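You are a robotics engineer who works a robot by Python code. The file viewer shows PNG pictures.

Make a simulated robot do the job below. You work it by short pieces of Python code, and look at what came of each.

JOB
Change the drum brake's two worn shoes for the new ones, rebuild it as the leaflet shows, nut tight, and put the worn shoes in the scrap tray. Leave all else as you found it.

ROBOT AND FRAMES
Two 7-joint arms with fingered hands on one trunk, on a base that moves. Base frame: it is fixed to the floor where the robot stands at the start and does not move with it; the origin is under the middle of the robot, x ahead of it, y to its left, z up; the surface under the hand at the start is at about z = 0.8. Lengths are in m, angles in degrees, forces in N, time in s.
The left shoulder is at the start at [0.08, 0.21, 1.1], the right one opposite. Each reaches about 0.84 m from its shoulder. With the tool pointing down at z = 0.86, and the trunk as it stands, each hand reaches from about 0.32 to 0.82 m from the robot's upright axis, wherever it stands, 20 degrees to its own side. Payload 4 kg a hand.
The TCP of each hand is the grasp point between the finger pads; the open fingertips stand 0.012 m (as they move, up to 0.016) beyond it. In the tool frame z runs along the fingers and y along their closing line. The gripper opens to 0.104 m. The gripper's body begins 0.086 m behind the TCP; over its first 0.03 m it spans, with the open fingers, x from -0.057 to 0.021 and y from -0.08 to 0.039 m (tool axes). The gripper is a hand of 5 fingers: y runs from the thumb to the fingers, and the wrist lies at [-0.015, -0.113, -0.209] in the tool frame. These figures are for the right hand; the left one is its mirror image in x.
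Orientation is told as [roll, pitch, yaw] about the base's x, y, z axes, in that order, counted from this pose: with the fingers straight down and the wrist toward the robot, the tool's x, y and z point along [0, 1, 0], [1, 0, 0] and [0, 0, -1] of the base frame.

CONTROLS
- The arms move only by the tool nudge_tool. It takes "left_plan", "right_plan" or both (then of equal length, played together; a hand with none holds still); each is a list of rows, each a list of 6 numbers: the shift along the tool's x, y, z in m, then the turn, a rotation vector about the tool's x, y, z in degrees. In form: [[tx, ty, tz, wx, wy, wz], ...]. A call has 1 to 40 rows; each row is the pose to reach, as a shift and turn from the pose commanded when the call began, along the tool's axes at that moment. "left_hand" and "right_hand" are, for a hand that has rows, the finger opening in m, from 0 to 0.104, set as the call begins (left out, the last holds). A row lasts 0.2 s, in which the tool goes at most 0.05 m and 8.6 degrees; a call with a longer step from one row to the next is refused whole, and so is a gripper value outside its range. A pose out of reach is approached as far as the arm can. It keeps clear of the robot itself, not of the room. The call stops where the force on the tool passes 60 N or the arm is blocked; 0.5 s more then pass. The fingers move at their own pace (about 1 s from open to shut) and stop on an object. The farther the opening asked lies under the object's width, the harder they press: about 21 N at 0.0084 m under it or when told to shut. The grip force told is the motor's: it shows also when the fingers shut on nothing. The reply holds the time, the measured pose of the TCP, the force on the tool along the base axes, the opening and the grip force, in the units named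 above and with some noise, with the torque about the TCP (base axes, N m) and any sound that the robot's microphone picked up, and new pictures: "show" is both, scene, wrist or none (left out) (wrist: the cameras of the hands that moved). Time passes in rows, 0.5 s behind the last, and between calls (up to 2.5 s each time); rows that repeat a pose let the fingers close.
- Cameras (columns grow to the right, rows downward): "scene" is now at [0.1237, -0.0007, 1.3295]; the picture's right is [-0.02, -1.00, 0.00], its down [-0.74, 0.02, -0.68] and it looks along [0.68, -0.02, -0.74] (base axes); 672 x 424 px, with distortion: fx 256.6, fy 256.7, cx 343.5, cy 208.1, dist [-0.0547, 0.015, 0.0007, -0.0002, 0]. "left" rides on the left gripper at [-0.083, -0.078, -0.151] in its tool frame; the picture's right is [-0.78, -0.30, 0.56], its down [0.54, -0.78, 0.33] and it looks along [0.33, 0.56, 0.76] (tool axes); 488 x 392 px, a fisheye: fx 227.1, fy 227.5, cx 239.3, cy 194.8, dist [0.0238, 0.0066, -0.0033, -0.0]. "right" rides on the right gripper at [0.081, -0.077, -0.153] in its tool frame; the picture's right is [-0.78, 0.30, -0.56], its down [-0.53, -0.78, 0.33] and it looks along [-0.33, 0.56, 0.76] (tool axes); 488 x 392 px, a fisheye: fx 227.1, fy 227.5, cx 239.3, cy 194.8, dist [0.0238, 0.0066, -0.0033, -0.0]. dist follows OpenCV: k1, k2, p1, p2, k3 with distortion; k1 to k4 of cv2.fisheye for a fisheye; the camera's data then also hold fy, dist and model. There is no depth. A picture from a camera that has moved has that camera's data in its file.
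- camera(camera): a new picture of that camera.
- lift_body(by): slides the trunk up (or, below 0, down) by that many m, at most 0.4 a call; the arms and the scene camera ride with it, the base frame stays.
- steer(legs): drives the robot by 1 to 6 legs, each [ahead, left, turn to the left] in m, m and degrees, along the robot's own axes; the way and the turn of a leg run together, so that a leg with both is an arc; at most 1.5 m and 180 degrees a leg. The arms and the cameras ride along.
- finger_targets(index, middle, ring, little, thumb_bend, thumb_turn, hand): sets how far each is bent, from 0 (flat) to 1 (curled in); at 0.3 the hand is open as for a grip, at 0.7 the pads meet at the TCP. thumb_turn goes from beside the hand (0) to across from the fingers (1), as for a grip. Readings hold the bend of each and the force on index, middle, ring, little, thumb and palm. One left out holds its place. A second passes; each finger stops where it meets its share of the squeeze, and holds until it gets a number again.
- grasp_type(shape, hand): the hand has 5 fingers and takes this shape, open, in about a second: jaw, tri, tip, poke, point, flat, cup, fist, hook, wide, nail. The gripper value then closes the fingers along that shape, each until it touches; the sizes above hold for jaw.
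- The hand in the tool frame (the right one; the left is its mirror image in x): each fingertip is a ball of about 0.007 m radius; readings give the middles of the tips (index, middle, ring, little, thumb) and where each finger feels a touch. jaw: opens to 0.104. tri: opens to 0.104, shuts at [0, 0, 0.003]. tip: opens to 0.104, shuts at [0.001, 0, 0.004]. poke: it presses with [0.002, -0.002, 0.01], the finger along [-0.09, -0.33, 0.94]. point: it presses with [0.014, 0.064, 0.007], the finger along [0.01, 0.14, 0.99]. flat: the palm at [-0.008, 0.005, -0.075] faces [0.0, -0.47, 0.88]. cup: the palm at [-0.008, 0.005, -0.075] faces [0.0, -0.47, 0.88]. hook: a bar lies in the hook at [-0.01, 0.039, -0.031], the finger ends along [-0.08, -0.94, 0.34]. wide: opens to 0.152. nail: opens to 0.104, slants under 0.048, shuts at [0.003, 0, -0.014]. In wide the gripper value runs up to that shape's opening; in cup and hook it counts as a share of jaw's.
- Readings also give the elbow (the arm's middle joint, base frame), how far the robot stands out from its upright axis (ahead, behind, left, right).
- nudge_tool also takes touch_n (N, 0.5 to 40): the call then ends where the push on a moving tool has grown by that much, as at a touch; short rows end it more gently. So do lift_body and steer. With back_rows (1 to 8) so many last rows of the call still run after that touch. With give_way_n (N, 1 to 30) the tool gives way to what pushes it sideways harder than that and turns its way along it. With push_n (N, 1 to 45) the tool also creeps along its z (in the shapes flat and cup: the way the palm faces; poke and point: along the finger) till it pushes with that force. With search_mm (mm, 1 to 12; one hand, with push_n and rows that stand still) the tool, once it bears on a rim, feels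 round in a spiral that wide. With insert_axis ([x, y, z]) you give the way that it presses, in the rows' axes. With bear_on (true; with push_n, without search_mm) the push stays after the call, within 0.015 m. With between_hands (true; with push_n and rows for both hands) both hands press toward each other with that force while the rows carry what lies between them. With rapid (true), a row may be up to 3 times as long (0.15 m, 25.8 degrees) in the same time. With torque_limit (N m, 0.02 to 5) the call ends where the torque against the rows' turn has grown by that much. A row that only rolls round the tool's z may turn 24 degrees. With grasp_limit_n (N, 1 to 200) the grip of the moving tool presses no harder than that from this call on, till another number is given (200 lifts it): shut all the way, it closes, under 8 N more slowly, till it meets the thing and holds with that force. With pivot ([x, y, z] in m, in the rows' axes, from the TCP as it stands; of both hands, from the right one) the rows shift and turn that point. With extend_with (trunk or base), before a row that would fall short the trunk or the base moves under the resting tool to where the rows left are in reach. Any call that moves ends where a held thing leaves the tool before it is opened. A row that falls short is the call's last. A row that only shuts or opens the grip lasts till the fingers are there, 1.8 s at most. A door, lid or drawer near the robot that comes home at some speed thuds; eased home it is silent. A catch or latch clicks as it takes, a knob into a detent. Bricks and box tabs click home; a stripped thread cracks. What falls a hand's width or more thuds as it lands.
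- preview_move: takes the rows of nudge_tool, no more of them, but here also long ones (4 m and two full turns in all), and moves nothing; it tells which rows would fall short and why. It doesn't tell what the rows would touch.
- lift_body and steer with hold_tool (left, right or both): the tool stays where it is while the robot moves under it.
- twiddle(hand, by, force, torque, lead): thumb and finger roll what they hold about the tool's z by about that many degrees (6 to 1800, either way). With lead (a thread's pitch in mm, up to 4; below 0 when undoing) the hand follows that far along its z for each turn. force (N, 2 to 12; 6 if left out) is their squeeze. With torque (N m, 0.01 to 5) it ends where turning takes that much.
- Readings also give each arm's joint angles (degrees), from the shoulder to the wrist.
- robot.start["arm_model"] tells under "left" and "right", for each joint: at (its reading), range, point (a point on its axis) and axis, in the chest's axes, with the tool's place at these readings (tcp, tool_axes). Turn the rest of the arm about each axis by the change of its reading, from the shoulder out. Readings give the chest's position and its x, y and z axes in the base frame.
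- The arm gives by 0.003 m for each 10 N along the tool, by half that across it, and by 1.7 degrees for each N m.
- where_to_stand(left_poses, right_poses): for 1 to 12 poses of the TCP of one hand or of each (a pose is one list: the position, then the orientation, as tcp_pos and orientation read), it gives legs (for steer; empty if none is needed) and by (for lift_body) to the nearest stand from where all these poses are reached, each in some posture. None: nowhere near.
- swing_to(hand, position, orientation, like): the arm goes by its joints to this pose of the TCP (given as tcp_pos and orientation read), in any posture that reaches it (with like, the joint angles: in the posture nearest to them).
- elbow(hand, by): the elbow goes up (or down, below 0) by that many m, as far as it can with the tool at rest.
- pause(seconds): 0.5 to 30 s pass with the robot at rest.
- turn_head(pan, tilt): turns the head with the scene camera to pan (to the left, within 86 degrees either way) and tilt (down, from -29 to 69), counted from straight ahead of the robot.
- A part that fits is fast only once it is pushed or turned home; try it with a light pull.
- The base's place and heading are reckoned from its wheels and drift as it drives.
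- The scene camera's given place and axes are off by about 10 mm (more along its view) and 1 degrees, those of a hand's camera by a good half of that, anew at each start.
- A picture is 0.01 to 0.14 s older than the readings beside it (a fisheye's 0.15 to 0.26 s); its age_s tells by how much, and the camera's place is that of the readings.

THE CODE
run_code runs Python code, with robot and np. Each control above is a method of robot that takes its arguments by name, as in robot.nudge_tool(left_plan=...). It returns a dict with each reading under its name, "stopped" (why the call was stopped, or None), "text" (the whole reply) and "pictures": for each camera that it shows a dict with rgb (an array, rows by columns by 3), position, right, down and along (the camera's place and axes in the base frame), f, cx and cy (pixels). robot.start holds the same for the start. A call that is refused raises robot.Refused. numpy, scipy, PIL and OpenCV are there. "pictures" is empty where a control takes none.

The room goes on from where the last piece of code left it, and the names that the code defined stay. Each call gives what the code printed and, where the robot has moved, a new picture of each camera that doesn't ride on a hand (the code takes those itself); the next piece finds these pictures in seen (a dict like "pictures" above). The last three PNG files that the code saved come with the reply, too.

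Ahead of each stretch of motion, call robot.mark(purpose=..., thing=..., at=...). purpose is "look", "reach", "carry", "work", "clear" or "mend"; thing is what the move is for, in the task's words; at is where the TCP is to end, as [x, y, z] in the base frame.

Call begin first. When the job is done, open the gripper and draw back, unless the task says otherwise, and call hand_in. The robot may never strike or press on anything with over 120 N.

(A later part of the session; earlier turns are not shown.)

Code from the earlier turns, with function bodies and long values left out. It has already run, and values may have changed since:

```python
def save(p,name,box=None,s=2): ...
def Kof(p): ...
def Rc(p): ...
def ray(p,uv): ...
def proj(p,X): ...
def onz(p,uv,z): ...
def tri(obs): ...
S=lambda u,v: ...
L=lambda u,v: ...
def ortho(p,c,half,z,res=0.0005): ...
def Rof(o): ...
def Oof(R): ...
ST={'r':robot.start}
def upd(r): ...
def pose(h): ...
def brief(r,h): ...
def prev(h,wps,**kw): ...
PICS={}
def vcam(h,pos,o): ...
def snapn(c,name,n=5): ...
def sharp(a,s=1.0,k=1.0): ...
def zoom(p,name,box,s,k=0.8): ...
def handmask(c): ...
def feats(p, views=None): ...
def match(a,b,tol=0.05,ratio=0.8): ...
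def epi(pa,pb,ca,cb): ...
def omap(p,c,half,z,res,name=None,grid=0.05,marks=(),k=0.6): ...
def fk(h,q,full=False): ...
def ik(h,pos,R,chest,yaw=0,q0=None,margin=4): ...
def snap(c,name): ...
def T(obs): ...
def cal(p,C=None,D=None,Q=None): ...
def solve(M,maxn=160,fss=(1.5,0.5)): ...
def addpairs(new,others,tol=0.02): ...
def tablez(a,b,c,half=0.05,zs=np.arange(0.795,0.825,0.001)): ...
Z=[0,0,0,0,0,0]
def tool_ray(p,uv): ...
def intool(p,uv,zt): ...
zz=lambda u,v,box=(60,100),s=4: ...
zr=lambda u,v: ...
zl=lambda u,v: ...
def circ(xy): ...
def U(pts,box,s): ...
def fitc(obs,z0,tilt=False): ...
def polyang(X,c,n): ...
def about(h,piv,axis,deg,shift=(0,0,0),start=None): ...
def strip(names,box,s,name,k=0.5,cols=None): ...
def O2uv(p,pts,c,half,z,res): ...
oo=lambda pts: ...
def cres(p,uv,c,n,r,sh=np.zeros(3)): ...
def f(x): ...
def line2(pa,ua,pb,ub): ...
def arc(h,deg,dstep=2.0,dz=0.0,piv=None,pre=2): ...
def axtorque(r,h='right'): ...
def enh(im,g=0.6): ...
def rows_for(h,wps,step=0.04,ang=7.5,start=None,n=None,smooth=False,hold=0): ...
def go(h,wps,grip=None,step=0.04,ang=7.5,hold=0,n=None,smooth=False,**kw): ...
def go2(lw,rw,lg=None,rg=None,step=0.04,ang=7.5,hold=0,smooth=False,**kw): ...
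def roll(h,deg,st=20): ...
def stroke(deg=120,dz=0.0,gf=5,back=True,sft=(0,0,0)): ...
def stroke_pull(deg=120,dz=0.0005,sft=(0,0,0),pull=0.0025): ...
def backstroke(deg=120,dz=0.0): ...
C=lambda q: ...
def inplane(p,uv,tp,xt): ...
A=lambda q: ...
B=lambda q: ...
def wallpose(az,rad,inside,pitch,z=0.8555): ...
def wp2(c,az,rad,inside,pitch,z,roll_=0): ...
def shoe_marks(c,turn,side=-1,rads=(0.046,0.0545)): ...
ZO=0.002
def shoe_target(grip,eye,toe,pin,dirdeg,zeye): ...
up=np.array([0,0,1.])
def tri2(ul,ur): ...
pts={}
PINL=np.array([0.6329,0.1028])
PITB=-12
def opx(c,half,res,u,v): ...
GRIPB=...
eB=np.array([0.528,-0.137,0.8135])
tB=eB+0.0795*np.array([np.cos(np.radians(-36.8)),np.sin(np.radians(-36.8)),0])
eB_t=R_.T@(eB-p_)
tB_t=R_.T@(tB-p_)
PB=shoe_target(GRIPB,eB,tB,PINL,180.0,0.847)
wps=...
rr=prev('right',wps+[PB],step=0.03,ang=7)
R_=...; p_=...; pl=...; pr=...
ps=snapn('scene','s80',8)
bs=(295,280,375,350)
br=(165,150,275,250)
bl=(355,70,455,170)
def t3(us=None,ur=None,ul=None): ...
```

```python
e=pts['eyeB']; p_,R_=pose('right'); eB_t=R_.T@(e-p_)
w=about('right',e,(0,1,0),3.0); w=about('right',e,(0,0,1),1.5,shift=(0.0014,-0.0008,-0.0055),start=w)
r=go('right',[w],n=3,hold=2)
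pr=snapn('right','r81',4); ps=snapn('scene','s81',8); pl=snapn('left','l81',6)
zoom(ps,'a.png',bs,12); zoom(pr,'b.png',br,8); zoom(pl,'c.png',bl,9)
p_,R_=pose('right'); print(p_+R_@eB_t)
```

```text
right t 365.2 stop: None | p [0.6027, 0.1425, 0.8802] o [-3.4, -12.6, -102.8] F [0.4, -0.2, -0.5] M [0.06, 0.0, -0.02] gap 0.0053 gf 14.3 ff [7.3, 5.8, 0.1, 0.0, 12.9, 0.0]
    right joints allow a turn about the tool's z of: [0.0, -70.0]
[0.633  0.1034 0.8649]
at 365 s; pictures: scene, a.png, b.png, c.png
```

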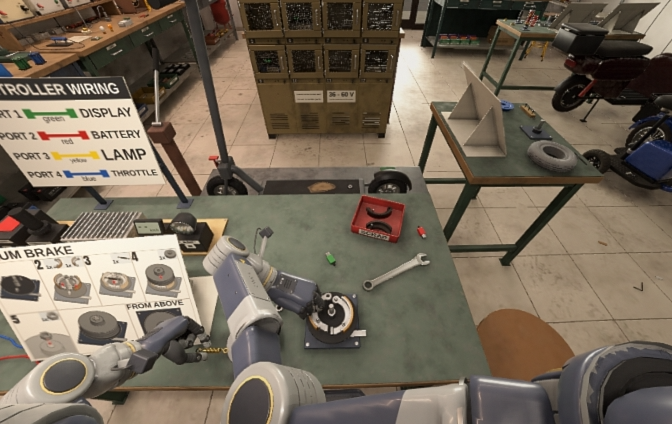

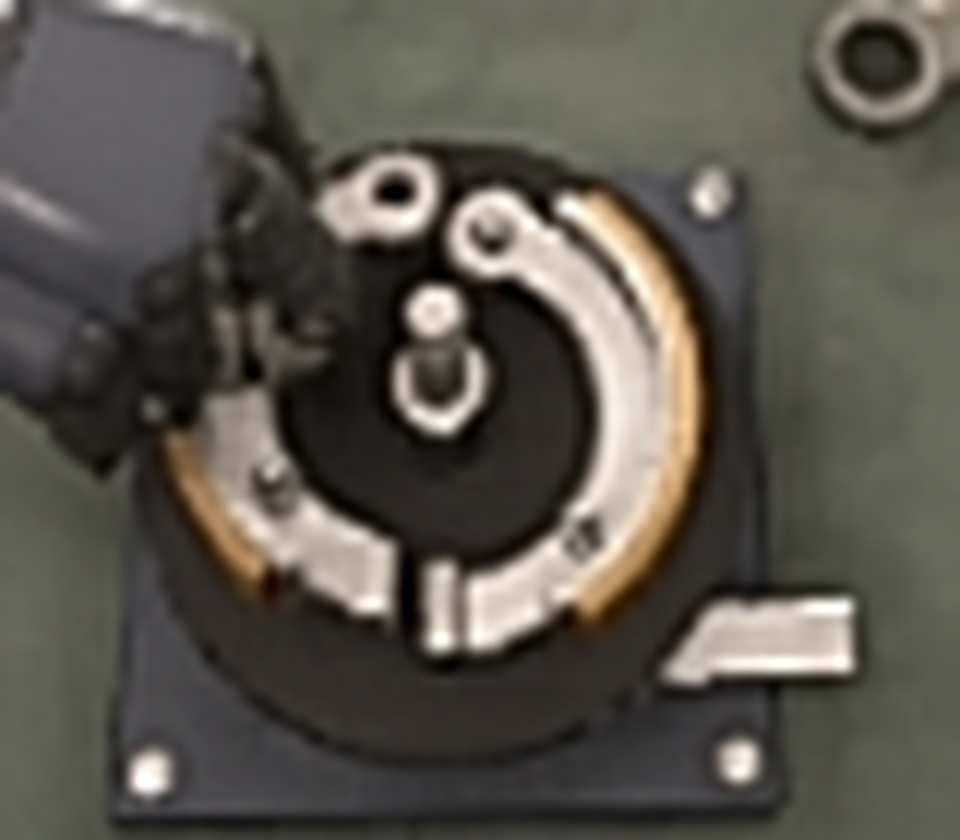

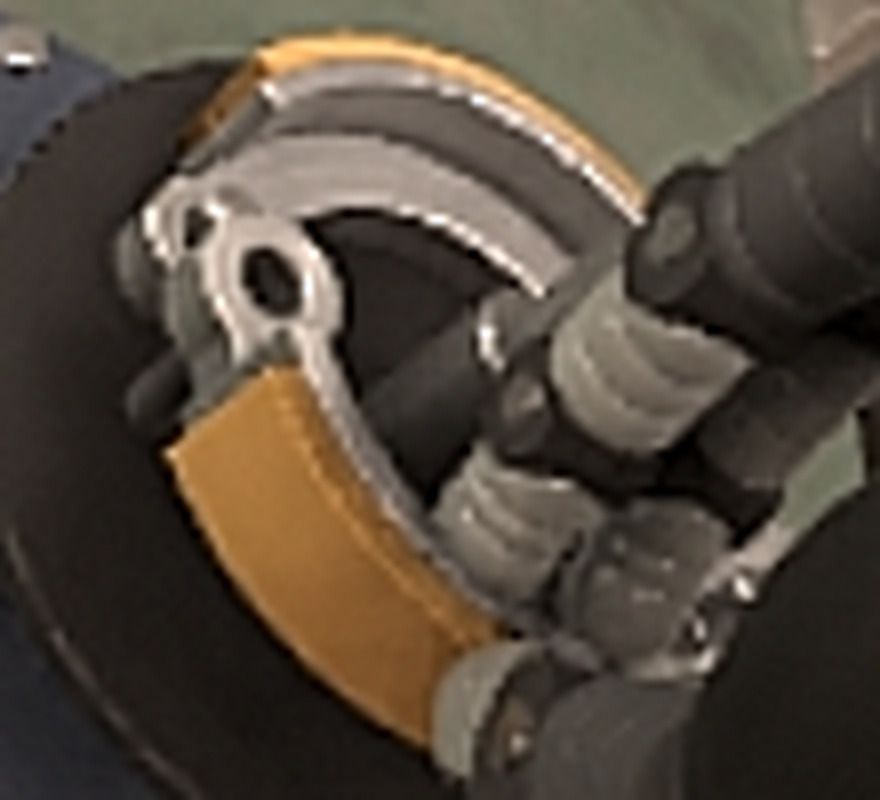

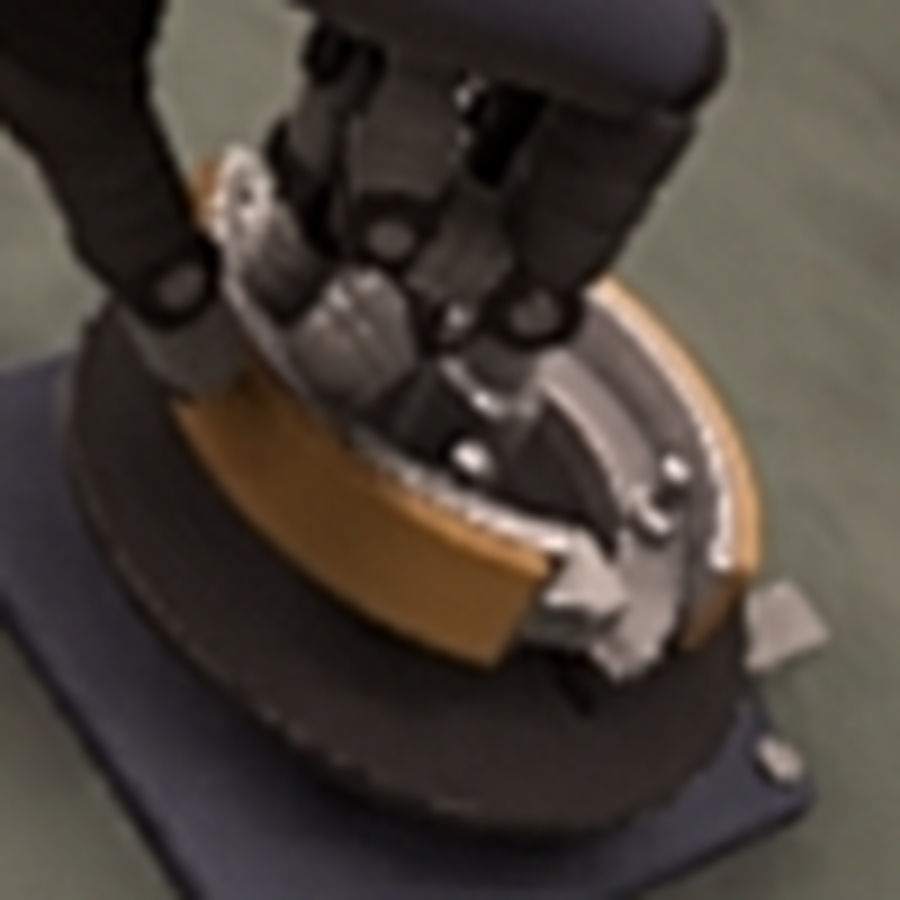

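```python
for n,a in [('eyeB',dict(us=(395,192),ur=(272,281))),('eyeA',dict(us=(494,236),ur=(202,226))),('postB',dict(us=(269,478),ul=(470,458))),('toeB',dict(us=(387,616),ul=(626,600))),('linB',dict(us=(262,582),ul=(546,574))),('wallA_eye',dict(us=(565,205),ur=(271,94))),('linB_eye',dict(ur=(278,372),ul=(218,158)))]:
    o=t3(**a); pts[n]=o[0]; print(n,o)
print('pin base',onz(cal(pr),U((152,398),br,8),0.833))
print(onz(cal(PICS['r80']),U((123,405),br,8),0.833))
```

```text
eyeB (array([0.6362, 0.1016, 0.8633]), [array([-0.1,  0.1]), array([-0.1, -0.3])])
eyeA (array([0.6354, 0.0799, 0.8423]), [array([ 0.2, -0.3]), array([0.3, 0.8])])
postB (array([0.5716, 0.1254, 0.8799]), [array([-0. , -0.1]), array([0.1, 0.1])])
toeB (array([0.5486, 0.1026, 0.8668]), [array([-0., -0.]), array([0., 0.])])
linB (array([0.552 , 0.1263, 0.8782]), [array([0. , 0.1]), array([-0.1, -0.2])])
wallA_eye (array([0.6354, 0.065 , 0.8559]), [array([-0.,  0.]), array([-0. , -0.1])])
linB_eye (array([0.6396, 0.121 , 0.8754]), [array([ 1.7, -2.6]), array([-1.4,  1. ])])
pin base [0.635  0.1012 0.833 ]
[0.6335 0.0998 0.833 ]
at 365 s; pictures: none, as the robot has not moved
```

```python
p_,R_=pose('right')
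r=go('right',[(p_+[-0.0005,0,-0.024],R_)],step=0.003,touch_n=4)
pr=snapn('right','r82',4); ps=snapn('scene','s82',8); pl=snapn('left','l82',6)
zoom(ps,'a.png',bs,12); zoom(pr,'b.png',br,8); zoom(pl,'c.png',bl,9)
```

```text
right t 367.0 stop: stopped in row 6 (right hand): the force on the tool changed by as much as was asked; the commanded pose now lies on the row's line, as far along as the tool got | p [0.6045, 0.1438, 0.8711] o [-3.4, -12.6, -102.8] F [-1.4, 2.8, 0.9] M [0.0, -0.02, 0.04] gap 0.0041 gf 13.7 ff [6.1, 5.1, 0.1, 0.1, 12.8, 0.1]
    right joints allow a turn about the tool's z of: [0.0, -70.0] / stopped in row 6 (right hand): the force on the tool changed by as much as was asked; the commanded pose now lies on the row's line, as far along as the tool got
at 367 s; pictures: scene, a.png, b.png, c.png
```

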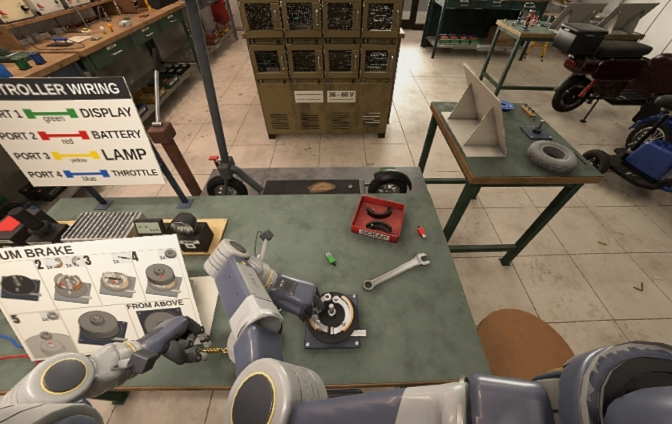

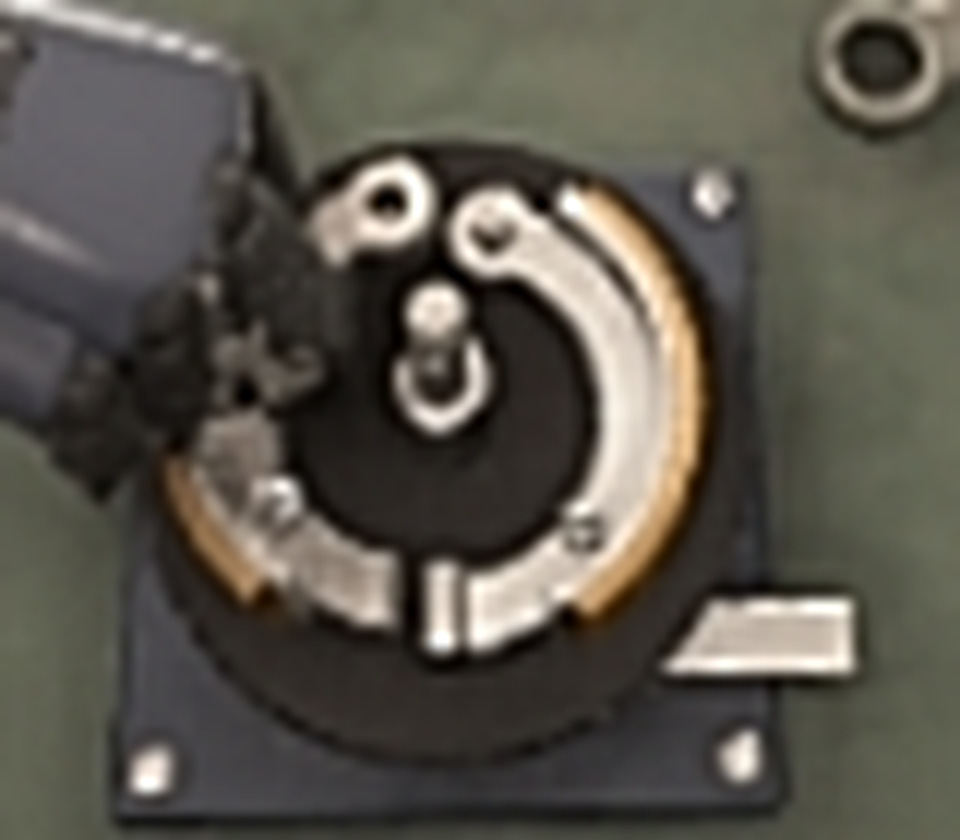

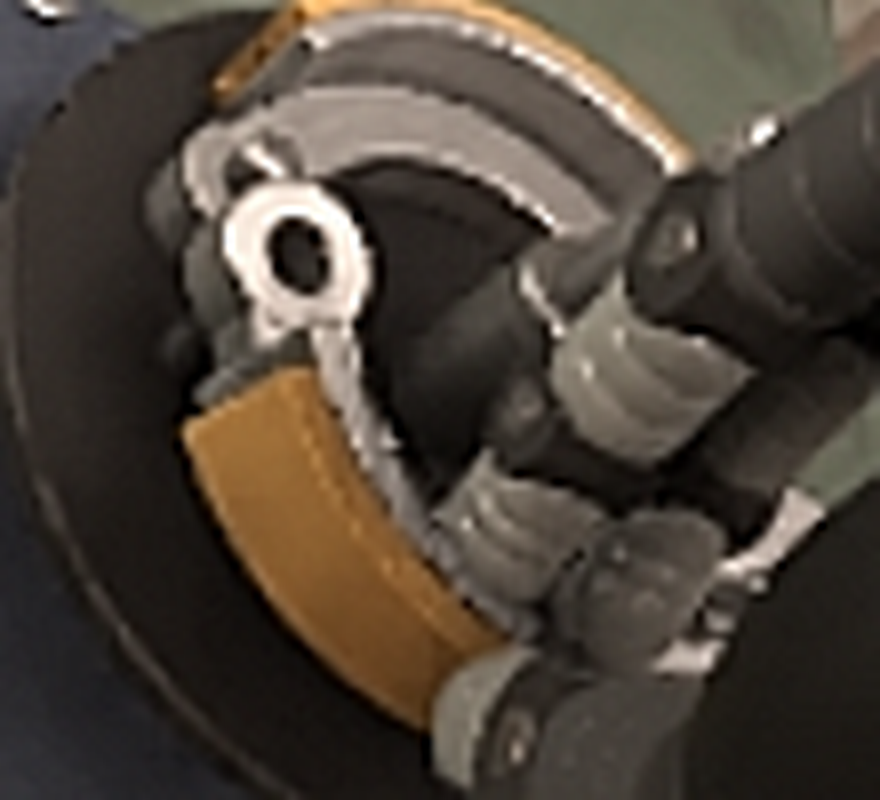

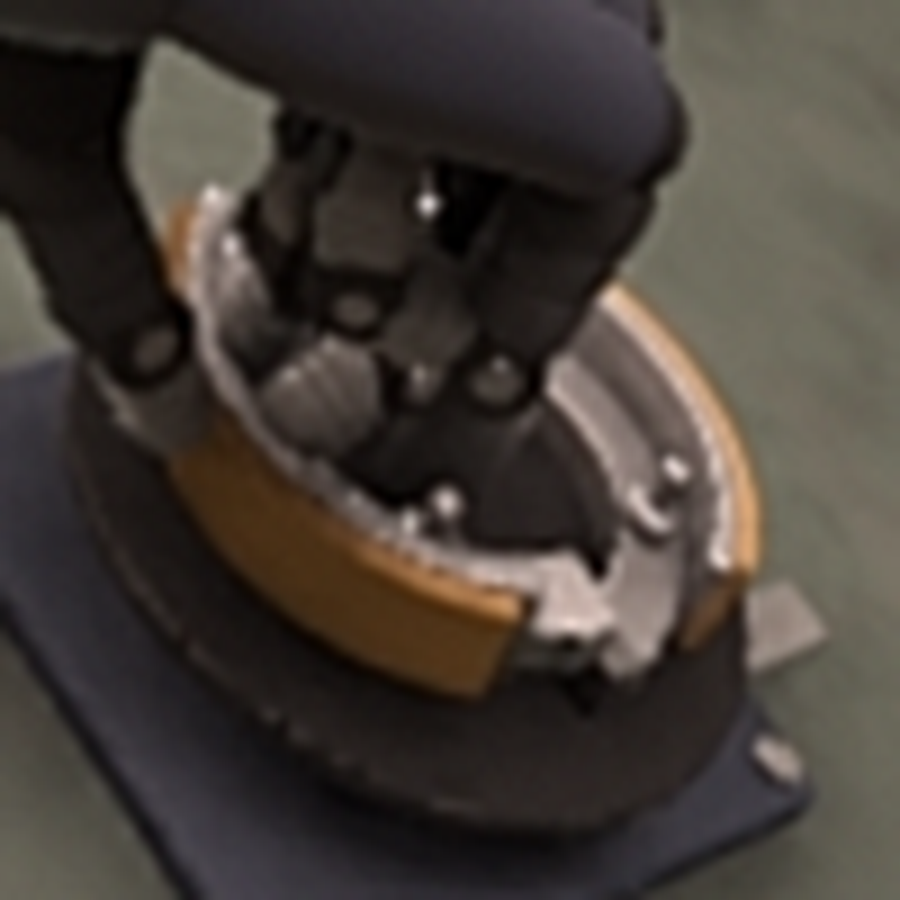

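```python
for n,a in [('eyeB',dict(us=(388,203),ur=(299,255))),('eyeA',dict(us=(494,234),ur=(243,170))),('rpin',dict(us=(495,229),ur=(268,162))),('postB',dict(us=(272,503),ul=(447,503))),('toeB',dict(us=(390,626),ul=(612,627))),('linB',dict(us=(253,601),ul=(520,612))),('wallA_eye',dict(us=(566,203),ur=(312,35)))]:
    o=t3(**a); pts[n]=o[0]; print(n,o)
print('pin base',onz(cal(pr),U((183,350),br,8),0.833))
print(ST['r']['right_fingertips'],ST['r']['right_touch'])
p_,R_=pose('right'); print('eye if rigid',p_+R_@eB_t)
```

```text
eyeB (array([0.6352, 0.1034, 0.8599]), [array([-0.,  0.]), array([-0., -0.])])
eyeA (array([0.635 , 0.0802, 0.8442]), [array([ 0.3, -0.3]), array([0.4, 1. ])])
rpin (array([0.634 , 0.0803, 0.8481]), [array([ 0.1, -0.1]), array([0.2, 0.4])])
postB (array([0.5701, 0.1259, 0.8707]), [array([-0.1, -0.3]), array([0.3, 0.5])])
toeB (array([0.5479, 0.1026, 0.861 ]), [array([0. , 0.1]), array([-0.1, -0.1])])
linB (array([0.5505, 0.1289, 0.8716]), [array([-0., -0.]), array([0., 0.])])
wallA_eye (array([0.6352, 0.065 , 0.8574]), [array([ 0., -0.]), array([0. , 0.1])])
pin base [0.635 0.101 0.833]
[[0.0087, 0.0081, 0.0039], [-0.0079, 0.0081, 0.0034], [-0.0251, -0.0042, -0.0657], [-0.0372, -0.0061, -0.0699], [0.001, -0.0101, 0.0031]] [[0.0101, 0.0026, 0.0043], [-0.0099, 0.0049, 0.0037], None, None, [0.0011, -0.0058, 0.003]]
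eye if rigid [0.6348 0.1047 0.8558]
at 367 s; pictures: none, as the robot has not moved
```

```python
robot.mark(purpose='work',thing='new shoe (left)',at=[0.603,0.144,0.859])
w=about('right',(0.635,0.102,0.849),(1,0,0),3.0,shift=(-0.001,0.0022,0.0))
r=go('right',[w],n=3,hold=3)
print(r['right_fingertips'],r['right_touch'])
pr=snapn('right','r83',4); ps=snapn('scene','s83',8); pl=snapn('left','l83',6)
zoom(ps,'a.png',bs,12); zoom(pr,'b.png',br,8); zoom(pl,'c.png',bl,9)
```

```text
right t 368.2 stop: None | p [0.6035, 0.1429, 0.8716] o [-4.0, -9.9, -102.6] F [0.7, 0.0, -1.1] M [-0.01, -0.01, 0.05] gap 0.0045 gf 14.1 ff [6.5, 6.0, 0.1, 0.1, 12.3, 0.0]
    right joints allow a turn about the tool's z of: [0.0, -70.0]
[[0.0087, 0.0081, 0.0039], [-0.008, 0.0094, 0.0043], [-0.0251, -0.0042, -0.0657], [-0.0372, -0.0061, -0.0699], [0.0011, -0.0107, 0.0019]] [[0.0097, 0.0041, 0.0031], [-0.0088, 0.0055, 0.0052], None, None, [0.0005, -0.0048, 0.0029]]
at 368 s; pictures: scene, a.png, b.png, c.png
```

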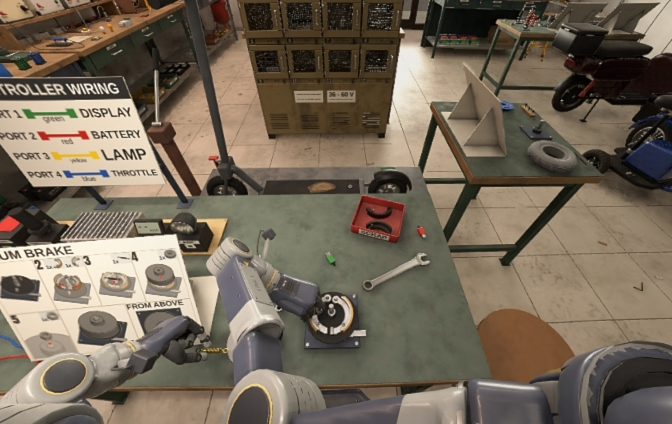

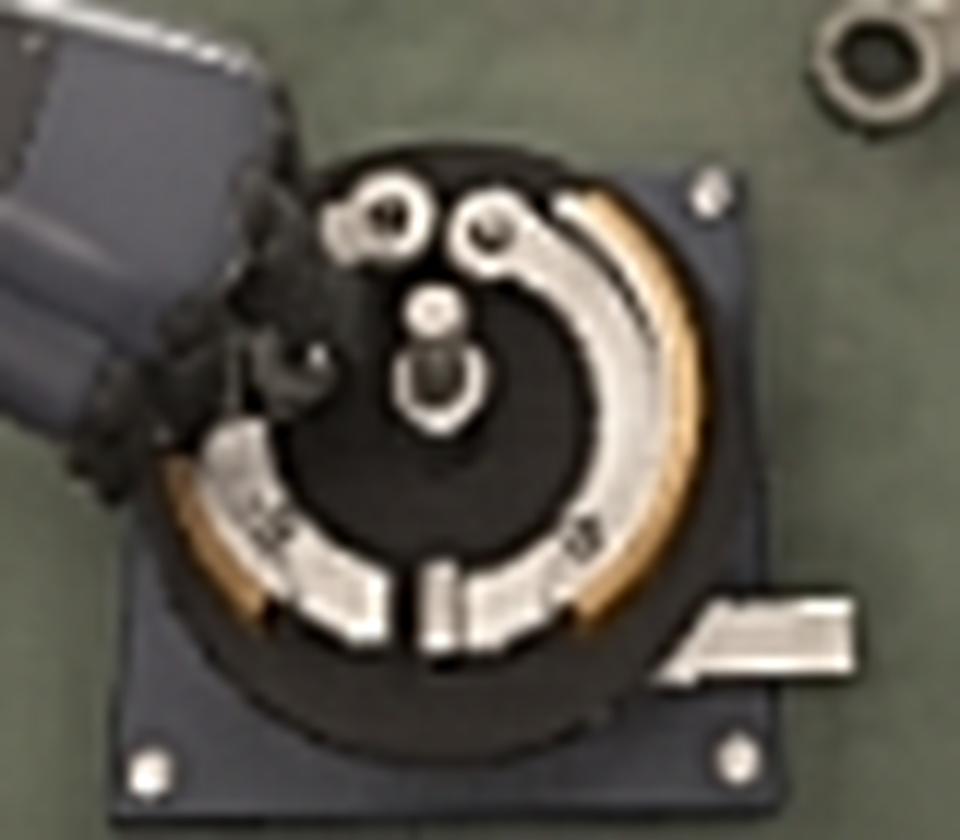

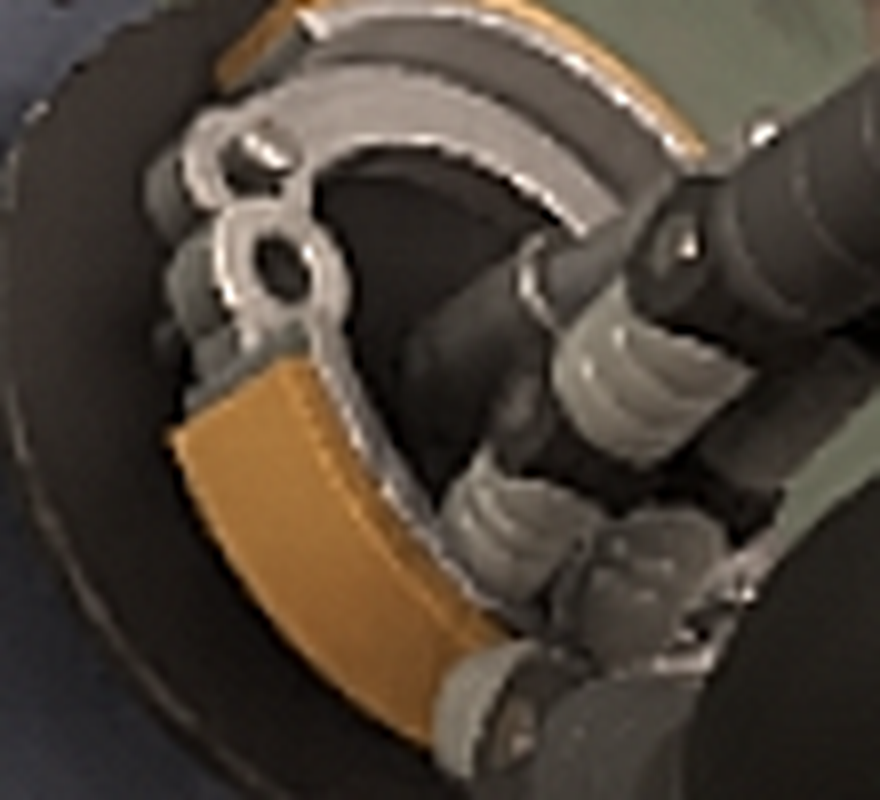

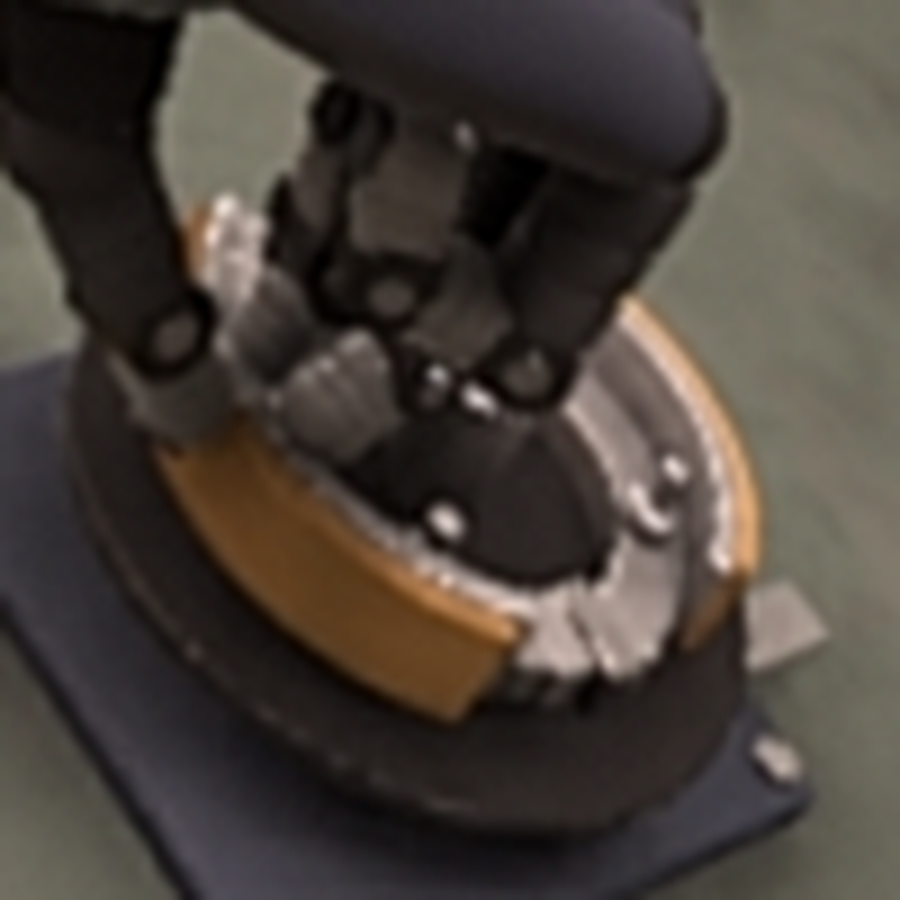

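```python
p_,R_=pose('right')
r=go('right',[(p_+[0,0.0005,-0.015],R_)],step=0.003,touch_n=4)
pr=snapn('right','r84',4); ps=snapn('scene','s84',8); pl=snapn('left','l84',6)
zoom(ps,'a.png',bs,12); zoom(pr,'b.png',br,8); zoom(pl,'c.png',bl,9)
```

```text
right t 369.9 stop: stopped in row 6 (right hand): the force on the tool changed by as much as was asked; the commanded pose now lies on the row's line, as far along as the tool got | p [0.6039, 0.1418, 0.8616] o [-4.2, -9.5, -102.4] F [2.0, -0.6, 0.2] M [0.01, -0.02, 0.06] gap 0.0052 gf 13.8 ff [6.6, 8.1, 0.1, 0.0, 13.3, 0.0]
    right joints allow a turn about the tool's z of: [0.0, -70.0] / stopped in row 6 (right hand): the force on the tool changed by as much as was asked; the commanded pose now lies on the row's line, as far along as the tool got
at 370 s; pictures: scene, a.png, b.png, c.png
```

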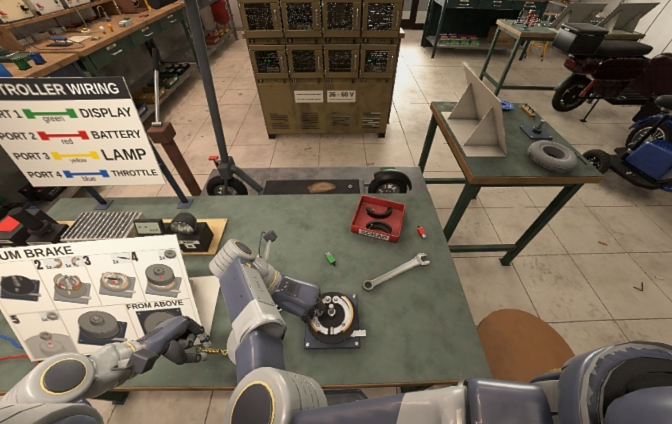

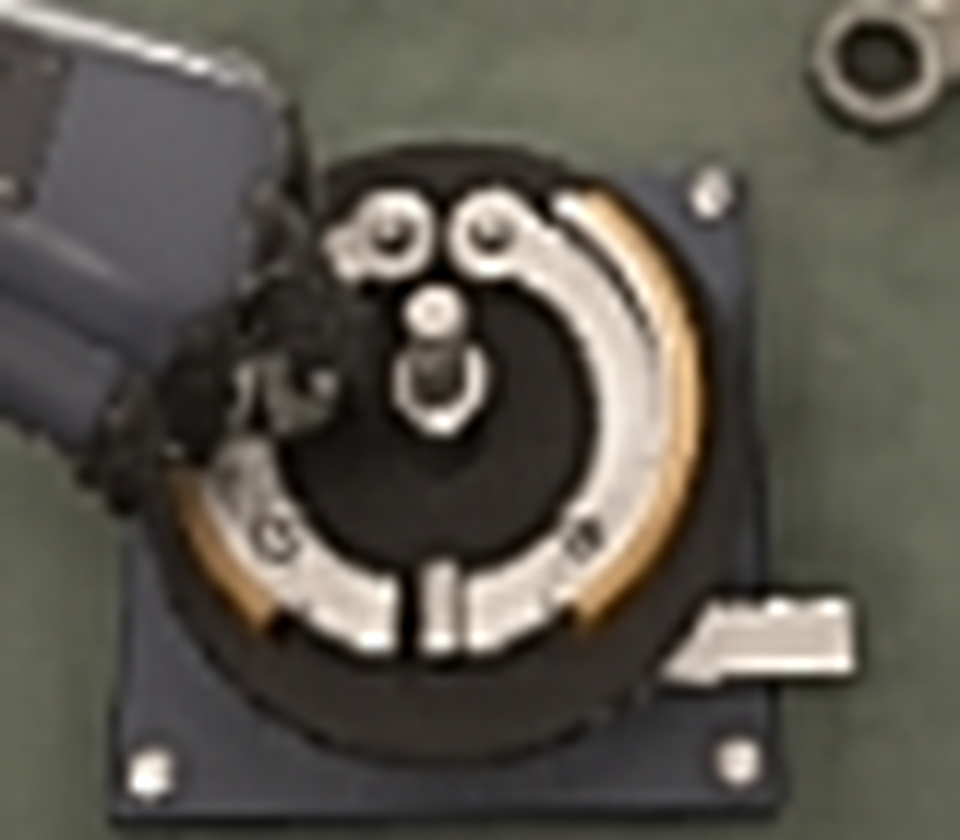

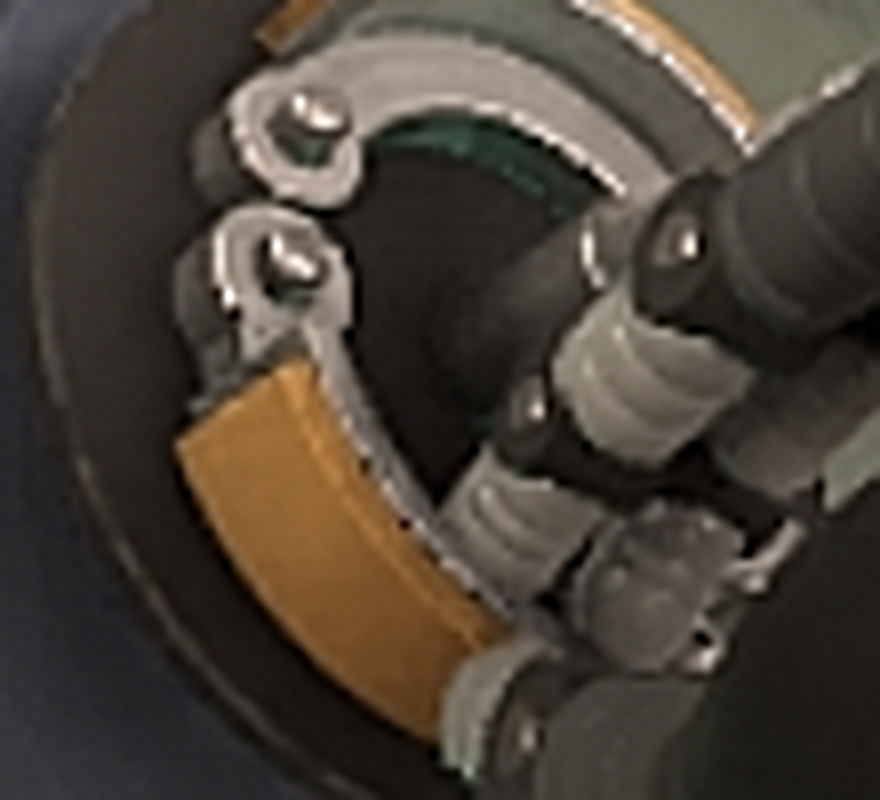

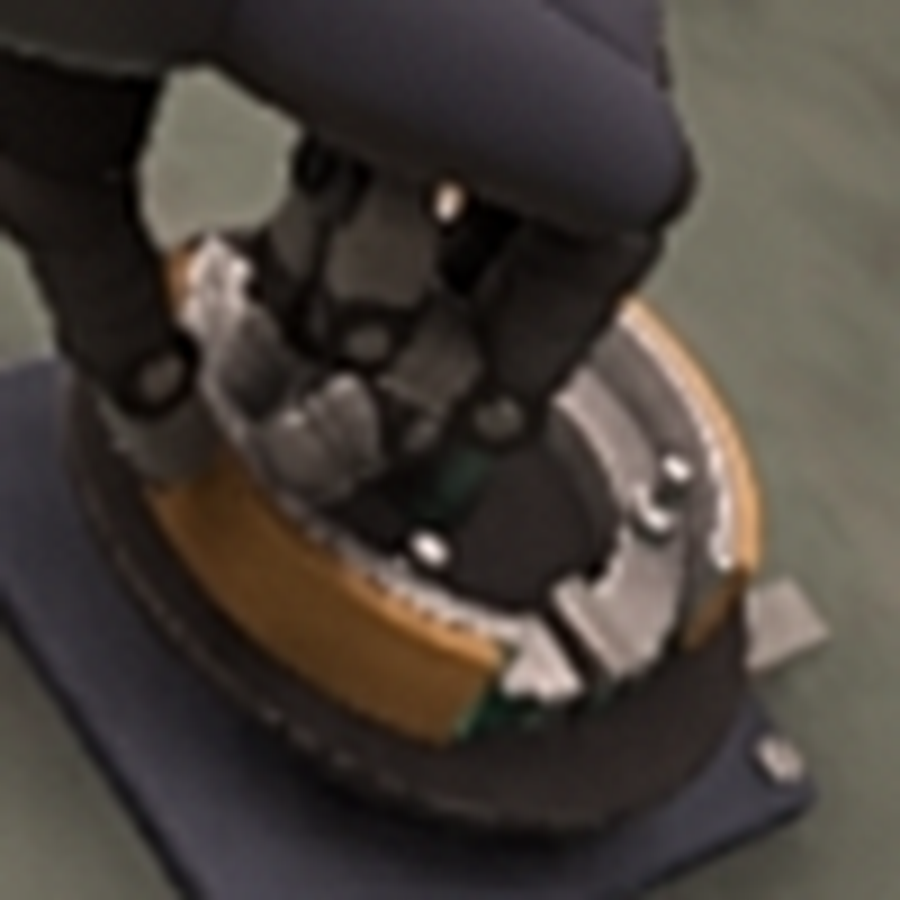

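```python
w=about('right',(0.634,0.102,0.849),(0,0,1),3.4,shift=(0.0004,0,0.0))
r=go('right',[w],n=4,touch_n=3,hold=1)
pr=snapn('right','r85',4); ps=snapn('scene','s85',8); pl=snapn('left','l85',6)
zoom(ps,'a.png',bs,12); zoom(pr,'b.png',br,8); zoom(pl,'c.png',bl,9)
```

```text
right t 371.1 stop: stopped in row 4 (right hand): the force on the tool changed by as much as was asked; the commanded pose now lies on the row's line, as far along as the tool got | p [0.6021, 0.1415, 0.8623] o [-4.2, -9.8, -100.5] F [2.4, -0.7, -0.8] M [0.0, -0.02, 0.03] gap 0.0053 gf 13.8 ff [6.9, 7.6, 0.0, 0.0, 12.6, 0.0]
    right joints allow a turn about the tool's z of: [0.0, -70.0] / stopped in row 4 (right hand): the force on the tool changed by as much as was asked; the commanded pose now lies on the row's line, as far along as the tool got
at 371 s; pictures: scene, a.png, b.png, c.png
```

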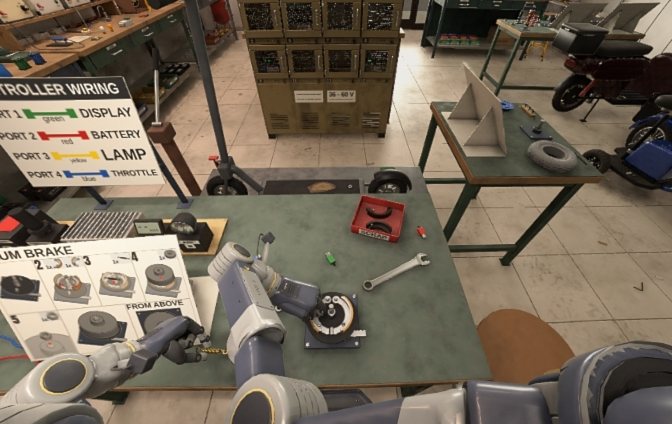

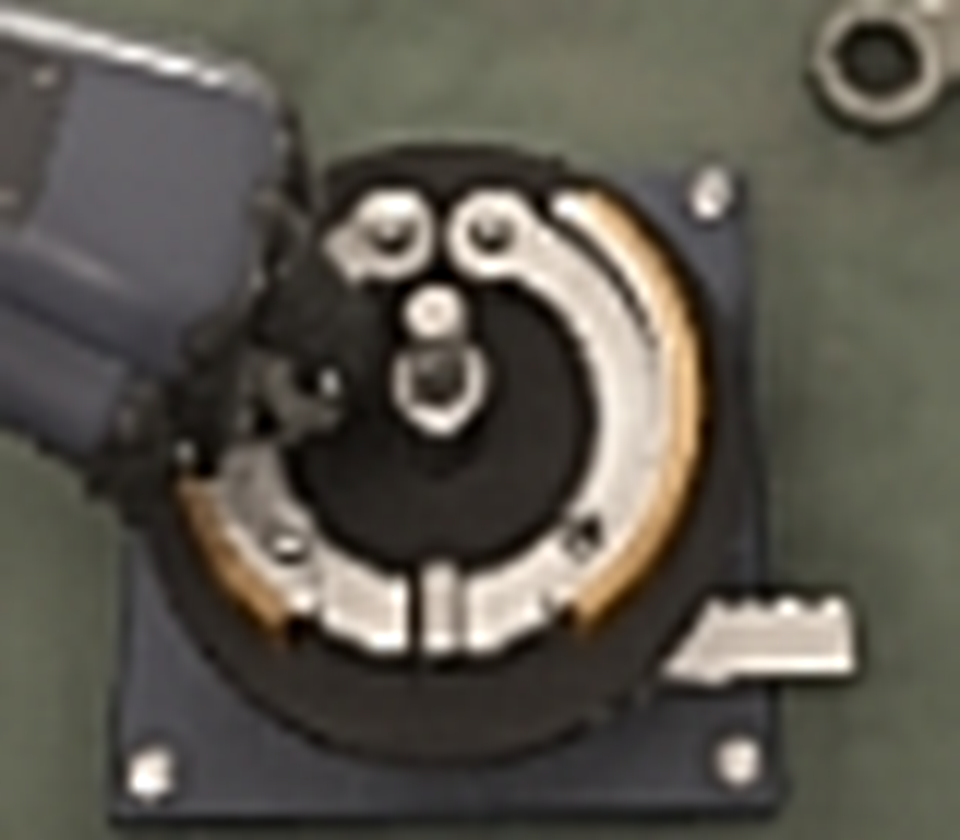

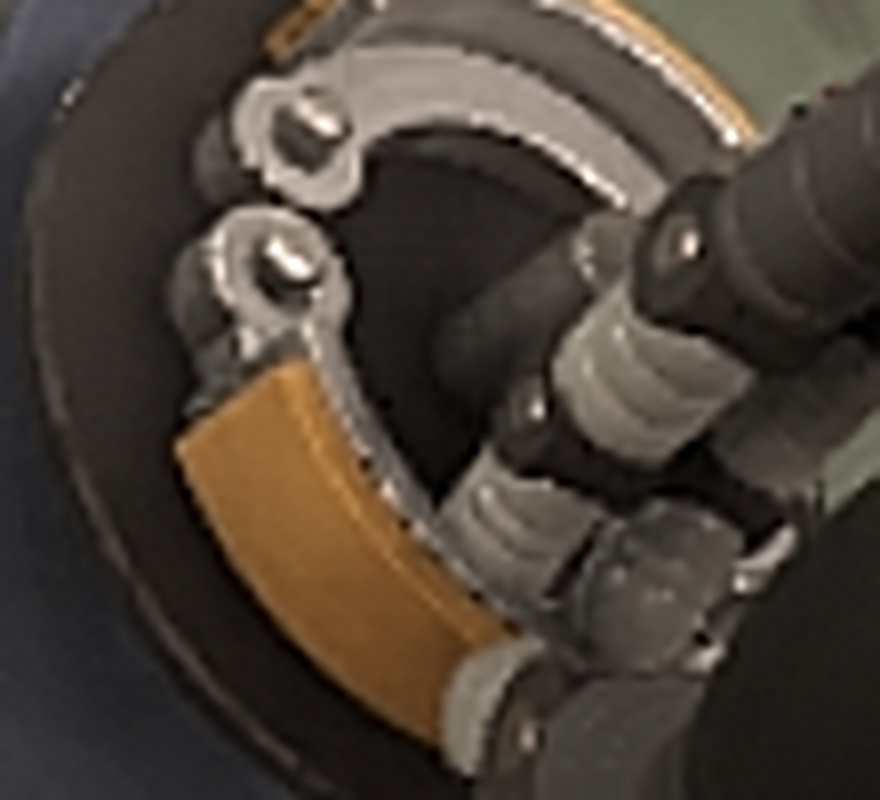

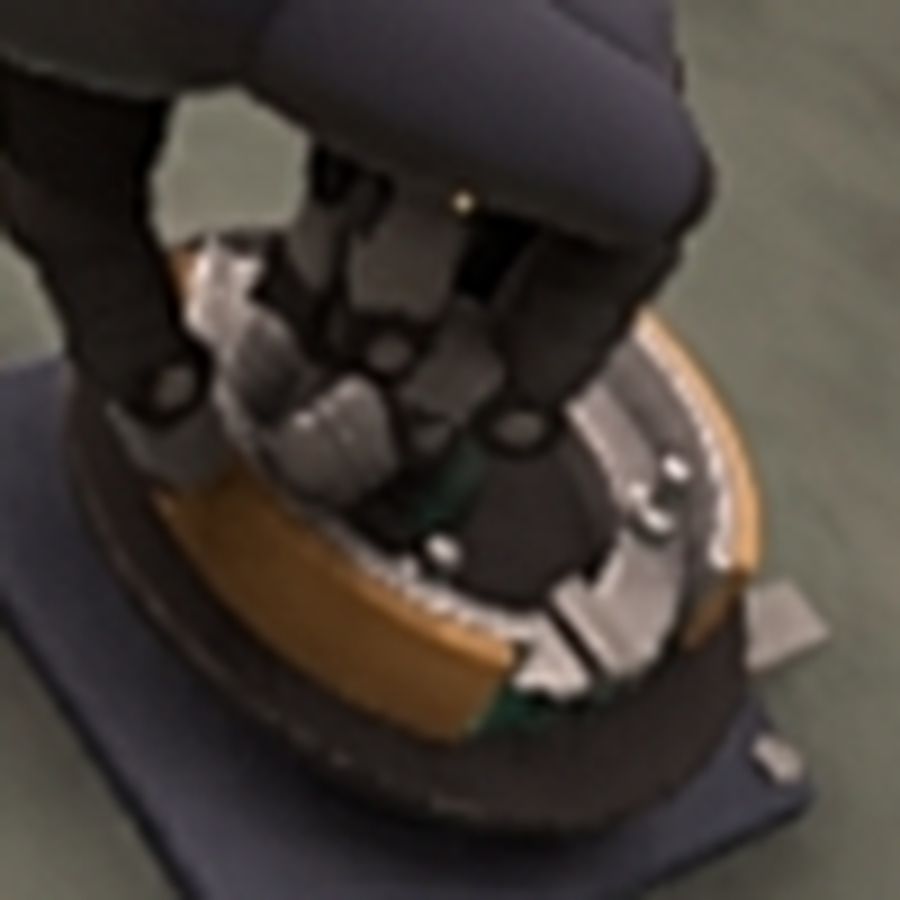

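```python
r=upd(robot.nudge_tool(right_plan=[Z]*2,right_hand=0.014)); brief(r,'right')
p_,R_=pose('right')
r=go('right',[(p_+[-0.0015,-0.0055,-0.001],R_)],step=0.0012,touch_n=1.8)
print(r['right_fingertips'],r['right_touch'])
ps=snapn('scene','s86',8); pl=snapn('left','l86',6)
zoom(ps,'a.png',bs,12); zoom(pl,'c.png',bl,9)
```

```text
right t 372.6 stop: None | p [0.6009, 0.1407, 0.8609] o [-4.2, -9.5, -100.1] F [-0.5, 1.1, 0.2] M [0.01, 0.04, 0.0] gap 0.0136 gf 0.0 ff [0.0, 0.0, 0.1, 0.0, 0.0, 0.0]
    right joints allow a turn about the tool's z of: [0.0, -70.0]
right t 374.3 stop: stopped in row 5 (right hand): the force on the tool changed by as much as was asked; the commanded pose now lies on the row's line, as far along as the tool got | p [0.6006, 0.1386, 0.8637] o [-4.2, -9.5, -100.1] F [-0.4, 1.0, 0.2] M [-0.03, -0.02, -0.01] gap 0.0139 gf 0.0 ff [0.0, 1.1, 0.0, 0.0, 0.2, 0.0]
    right joints allow a turn about the tool's z of: [10.0, -70.0] / stopped in row 5 (right hand): the force on the tool changed by as much as was asked; the commanded pose now lies on the row's line, as far along as the tool got
[[0.0093, 0.0139, 0.0057], [-0.0098, 0.014, 0.0035], [-0.0246, -0.0072, -0.0561], [-0.0366, -0.0083, -0.0618], [-0.0006, -0.0154, 0.0029]] [None, [-0.0023, 0.049, -0.0302], None, None, None]
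at 374 s; pictures: scene, a.png, c.png
```

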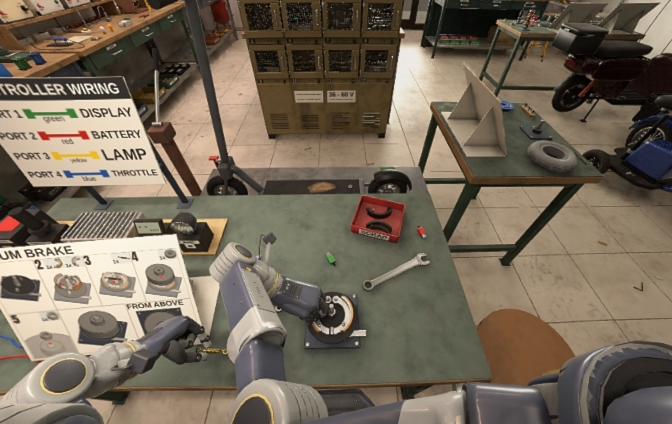

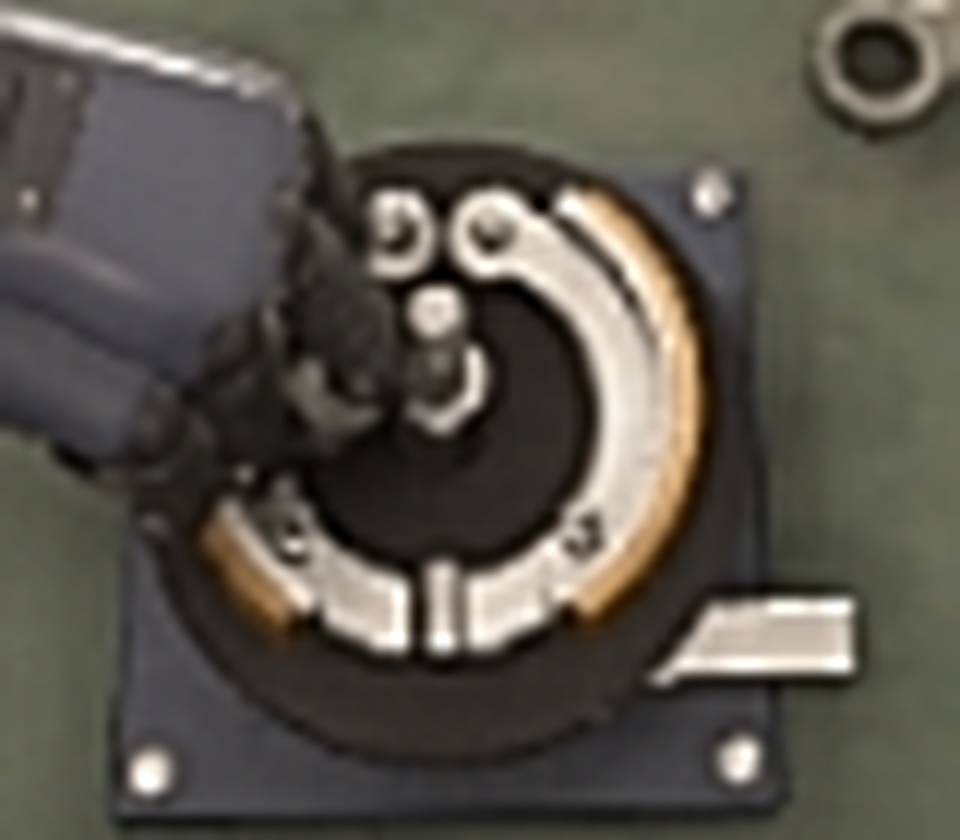

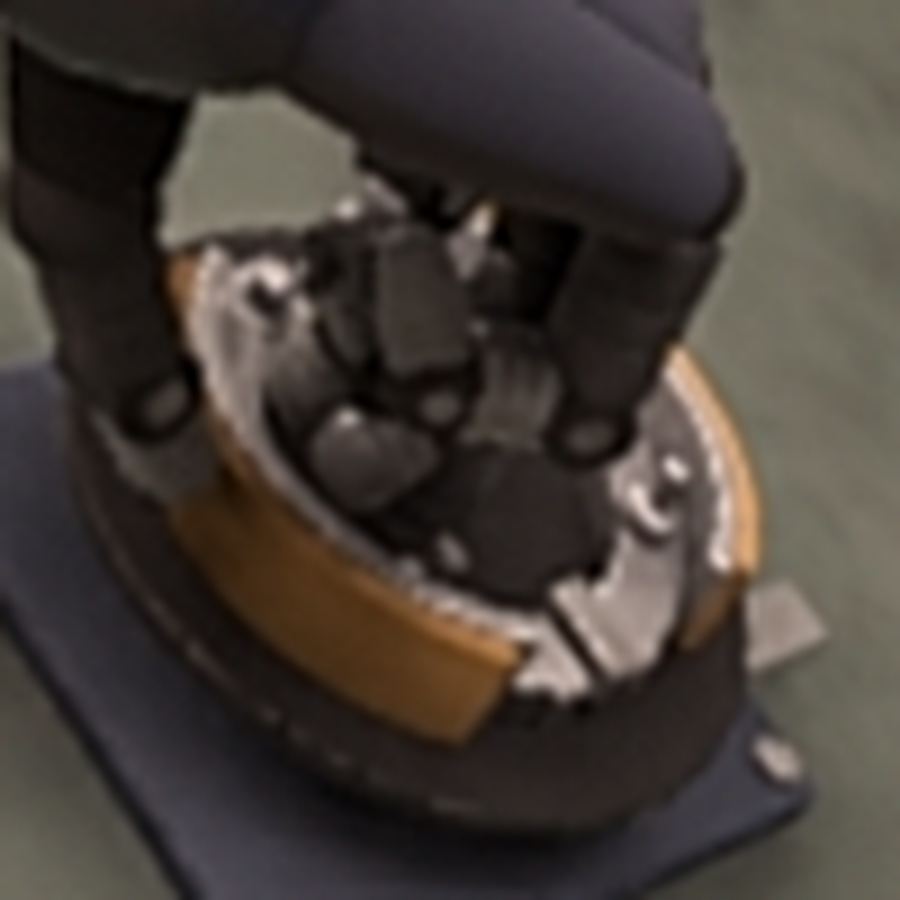

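```python
w=about('right',(0.594,0.098,0.90),(1,0,0),-4.5,shift=(0,0.0004,0.0005))
r=go('right',[w],n=5,touch_n=2.0)
print(r['right_fingertips'],r['right_touch'])
ps=snapn('scene','s87',8); pl=snapn('left','l87',6)
zoom(ps,'a.png',bs,12); zoom(pl,'c.png',bl,9)
```

```text
right t 375.9 stop: stopped in row 5 (right hand): the force on the tool changed by as much as was asked; the commanded pose now lies on the row's line, as far along as the tool got | p [0.6006, 0.137, 0.8613] o [-3.7, -13.2, -100.3] F [-0.9, 1.0, -0.2] M [0.0, 0.01, -0.01] gap 0.013 gf 0.0 ff [0.0, 0.5, 0.0, 0.0, 0.6, 0.1]
    right joints allow a turn about the tool's z of: [0.0, -70.0] / stopped in row 5 (right hand): the force on the tool changed by as much as was asked; the commanded pose now lies on the row's line, as far along as the tool got
[[0.0093, 0.0139, 0.0057], [-0.009, 0.0149, 0.0036], [-0.0246, -0.0072, -0.0561], [-0.0366, -0.0083, -0.0618], [0.0, -0.0162, 0.0031]] [None, [-0.0026, 0.0504, -0.0302], None, None, [-0.0002, -0.0086, 0.005]]
at 376 s; pictures: scene, a.png, c.png
```

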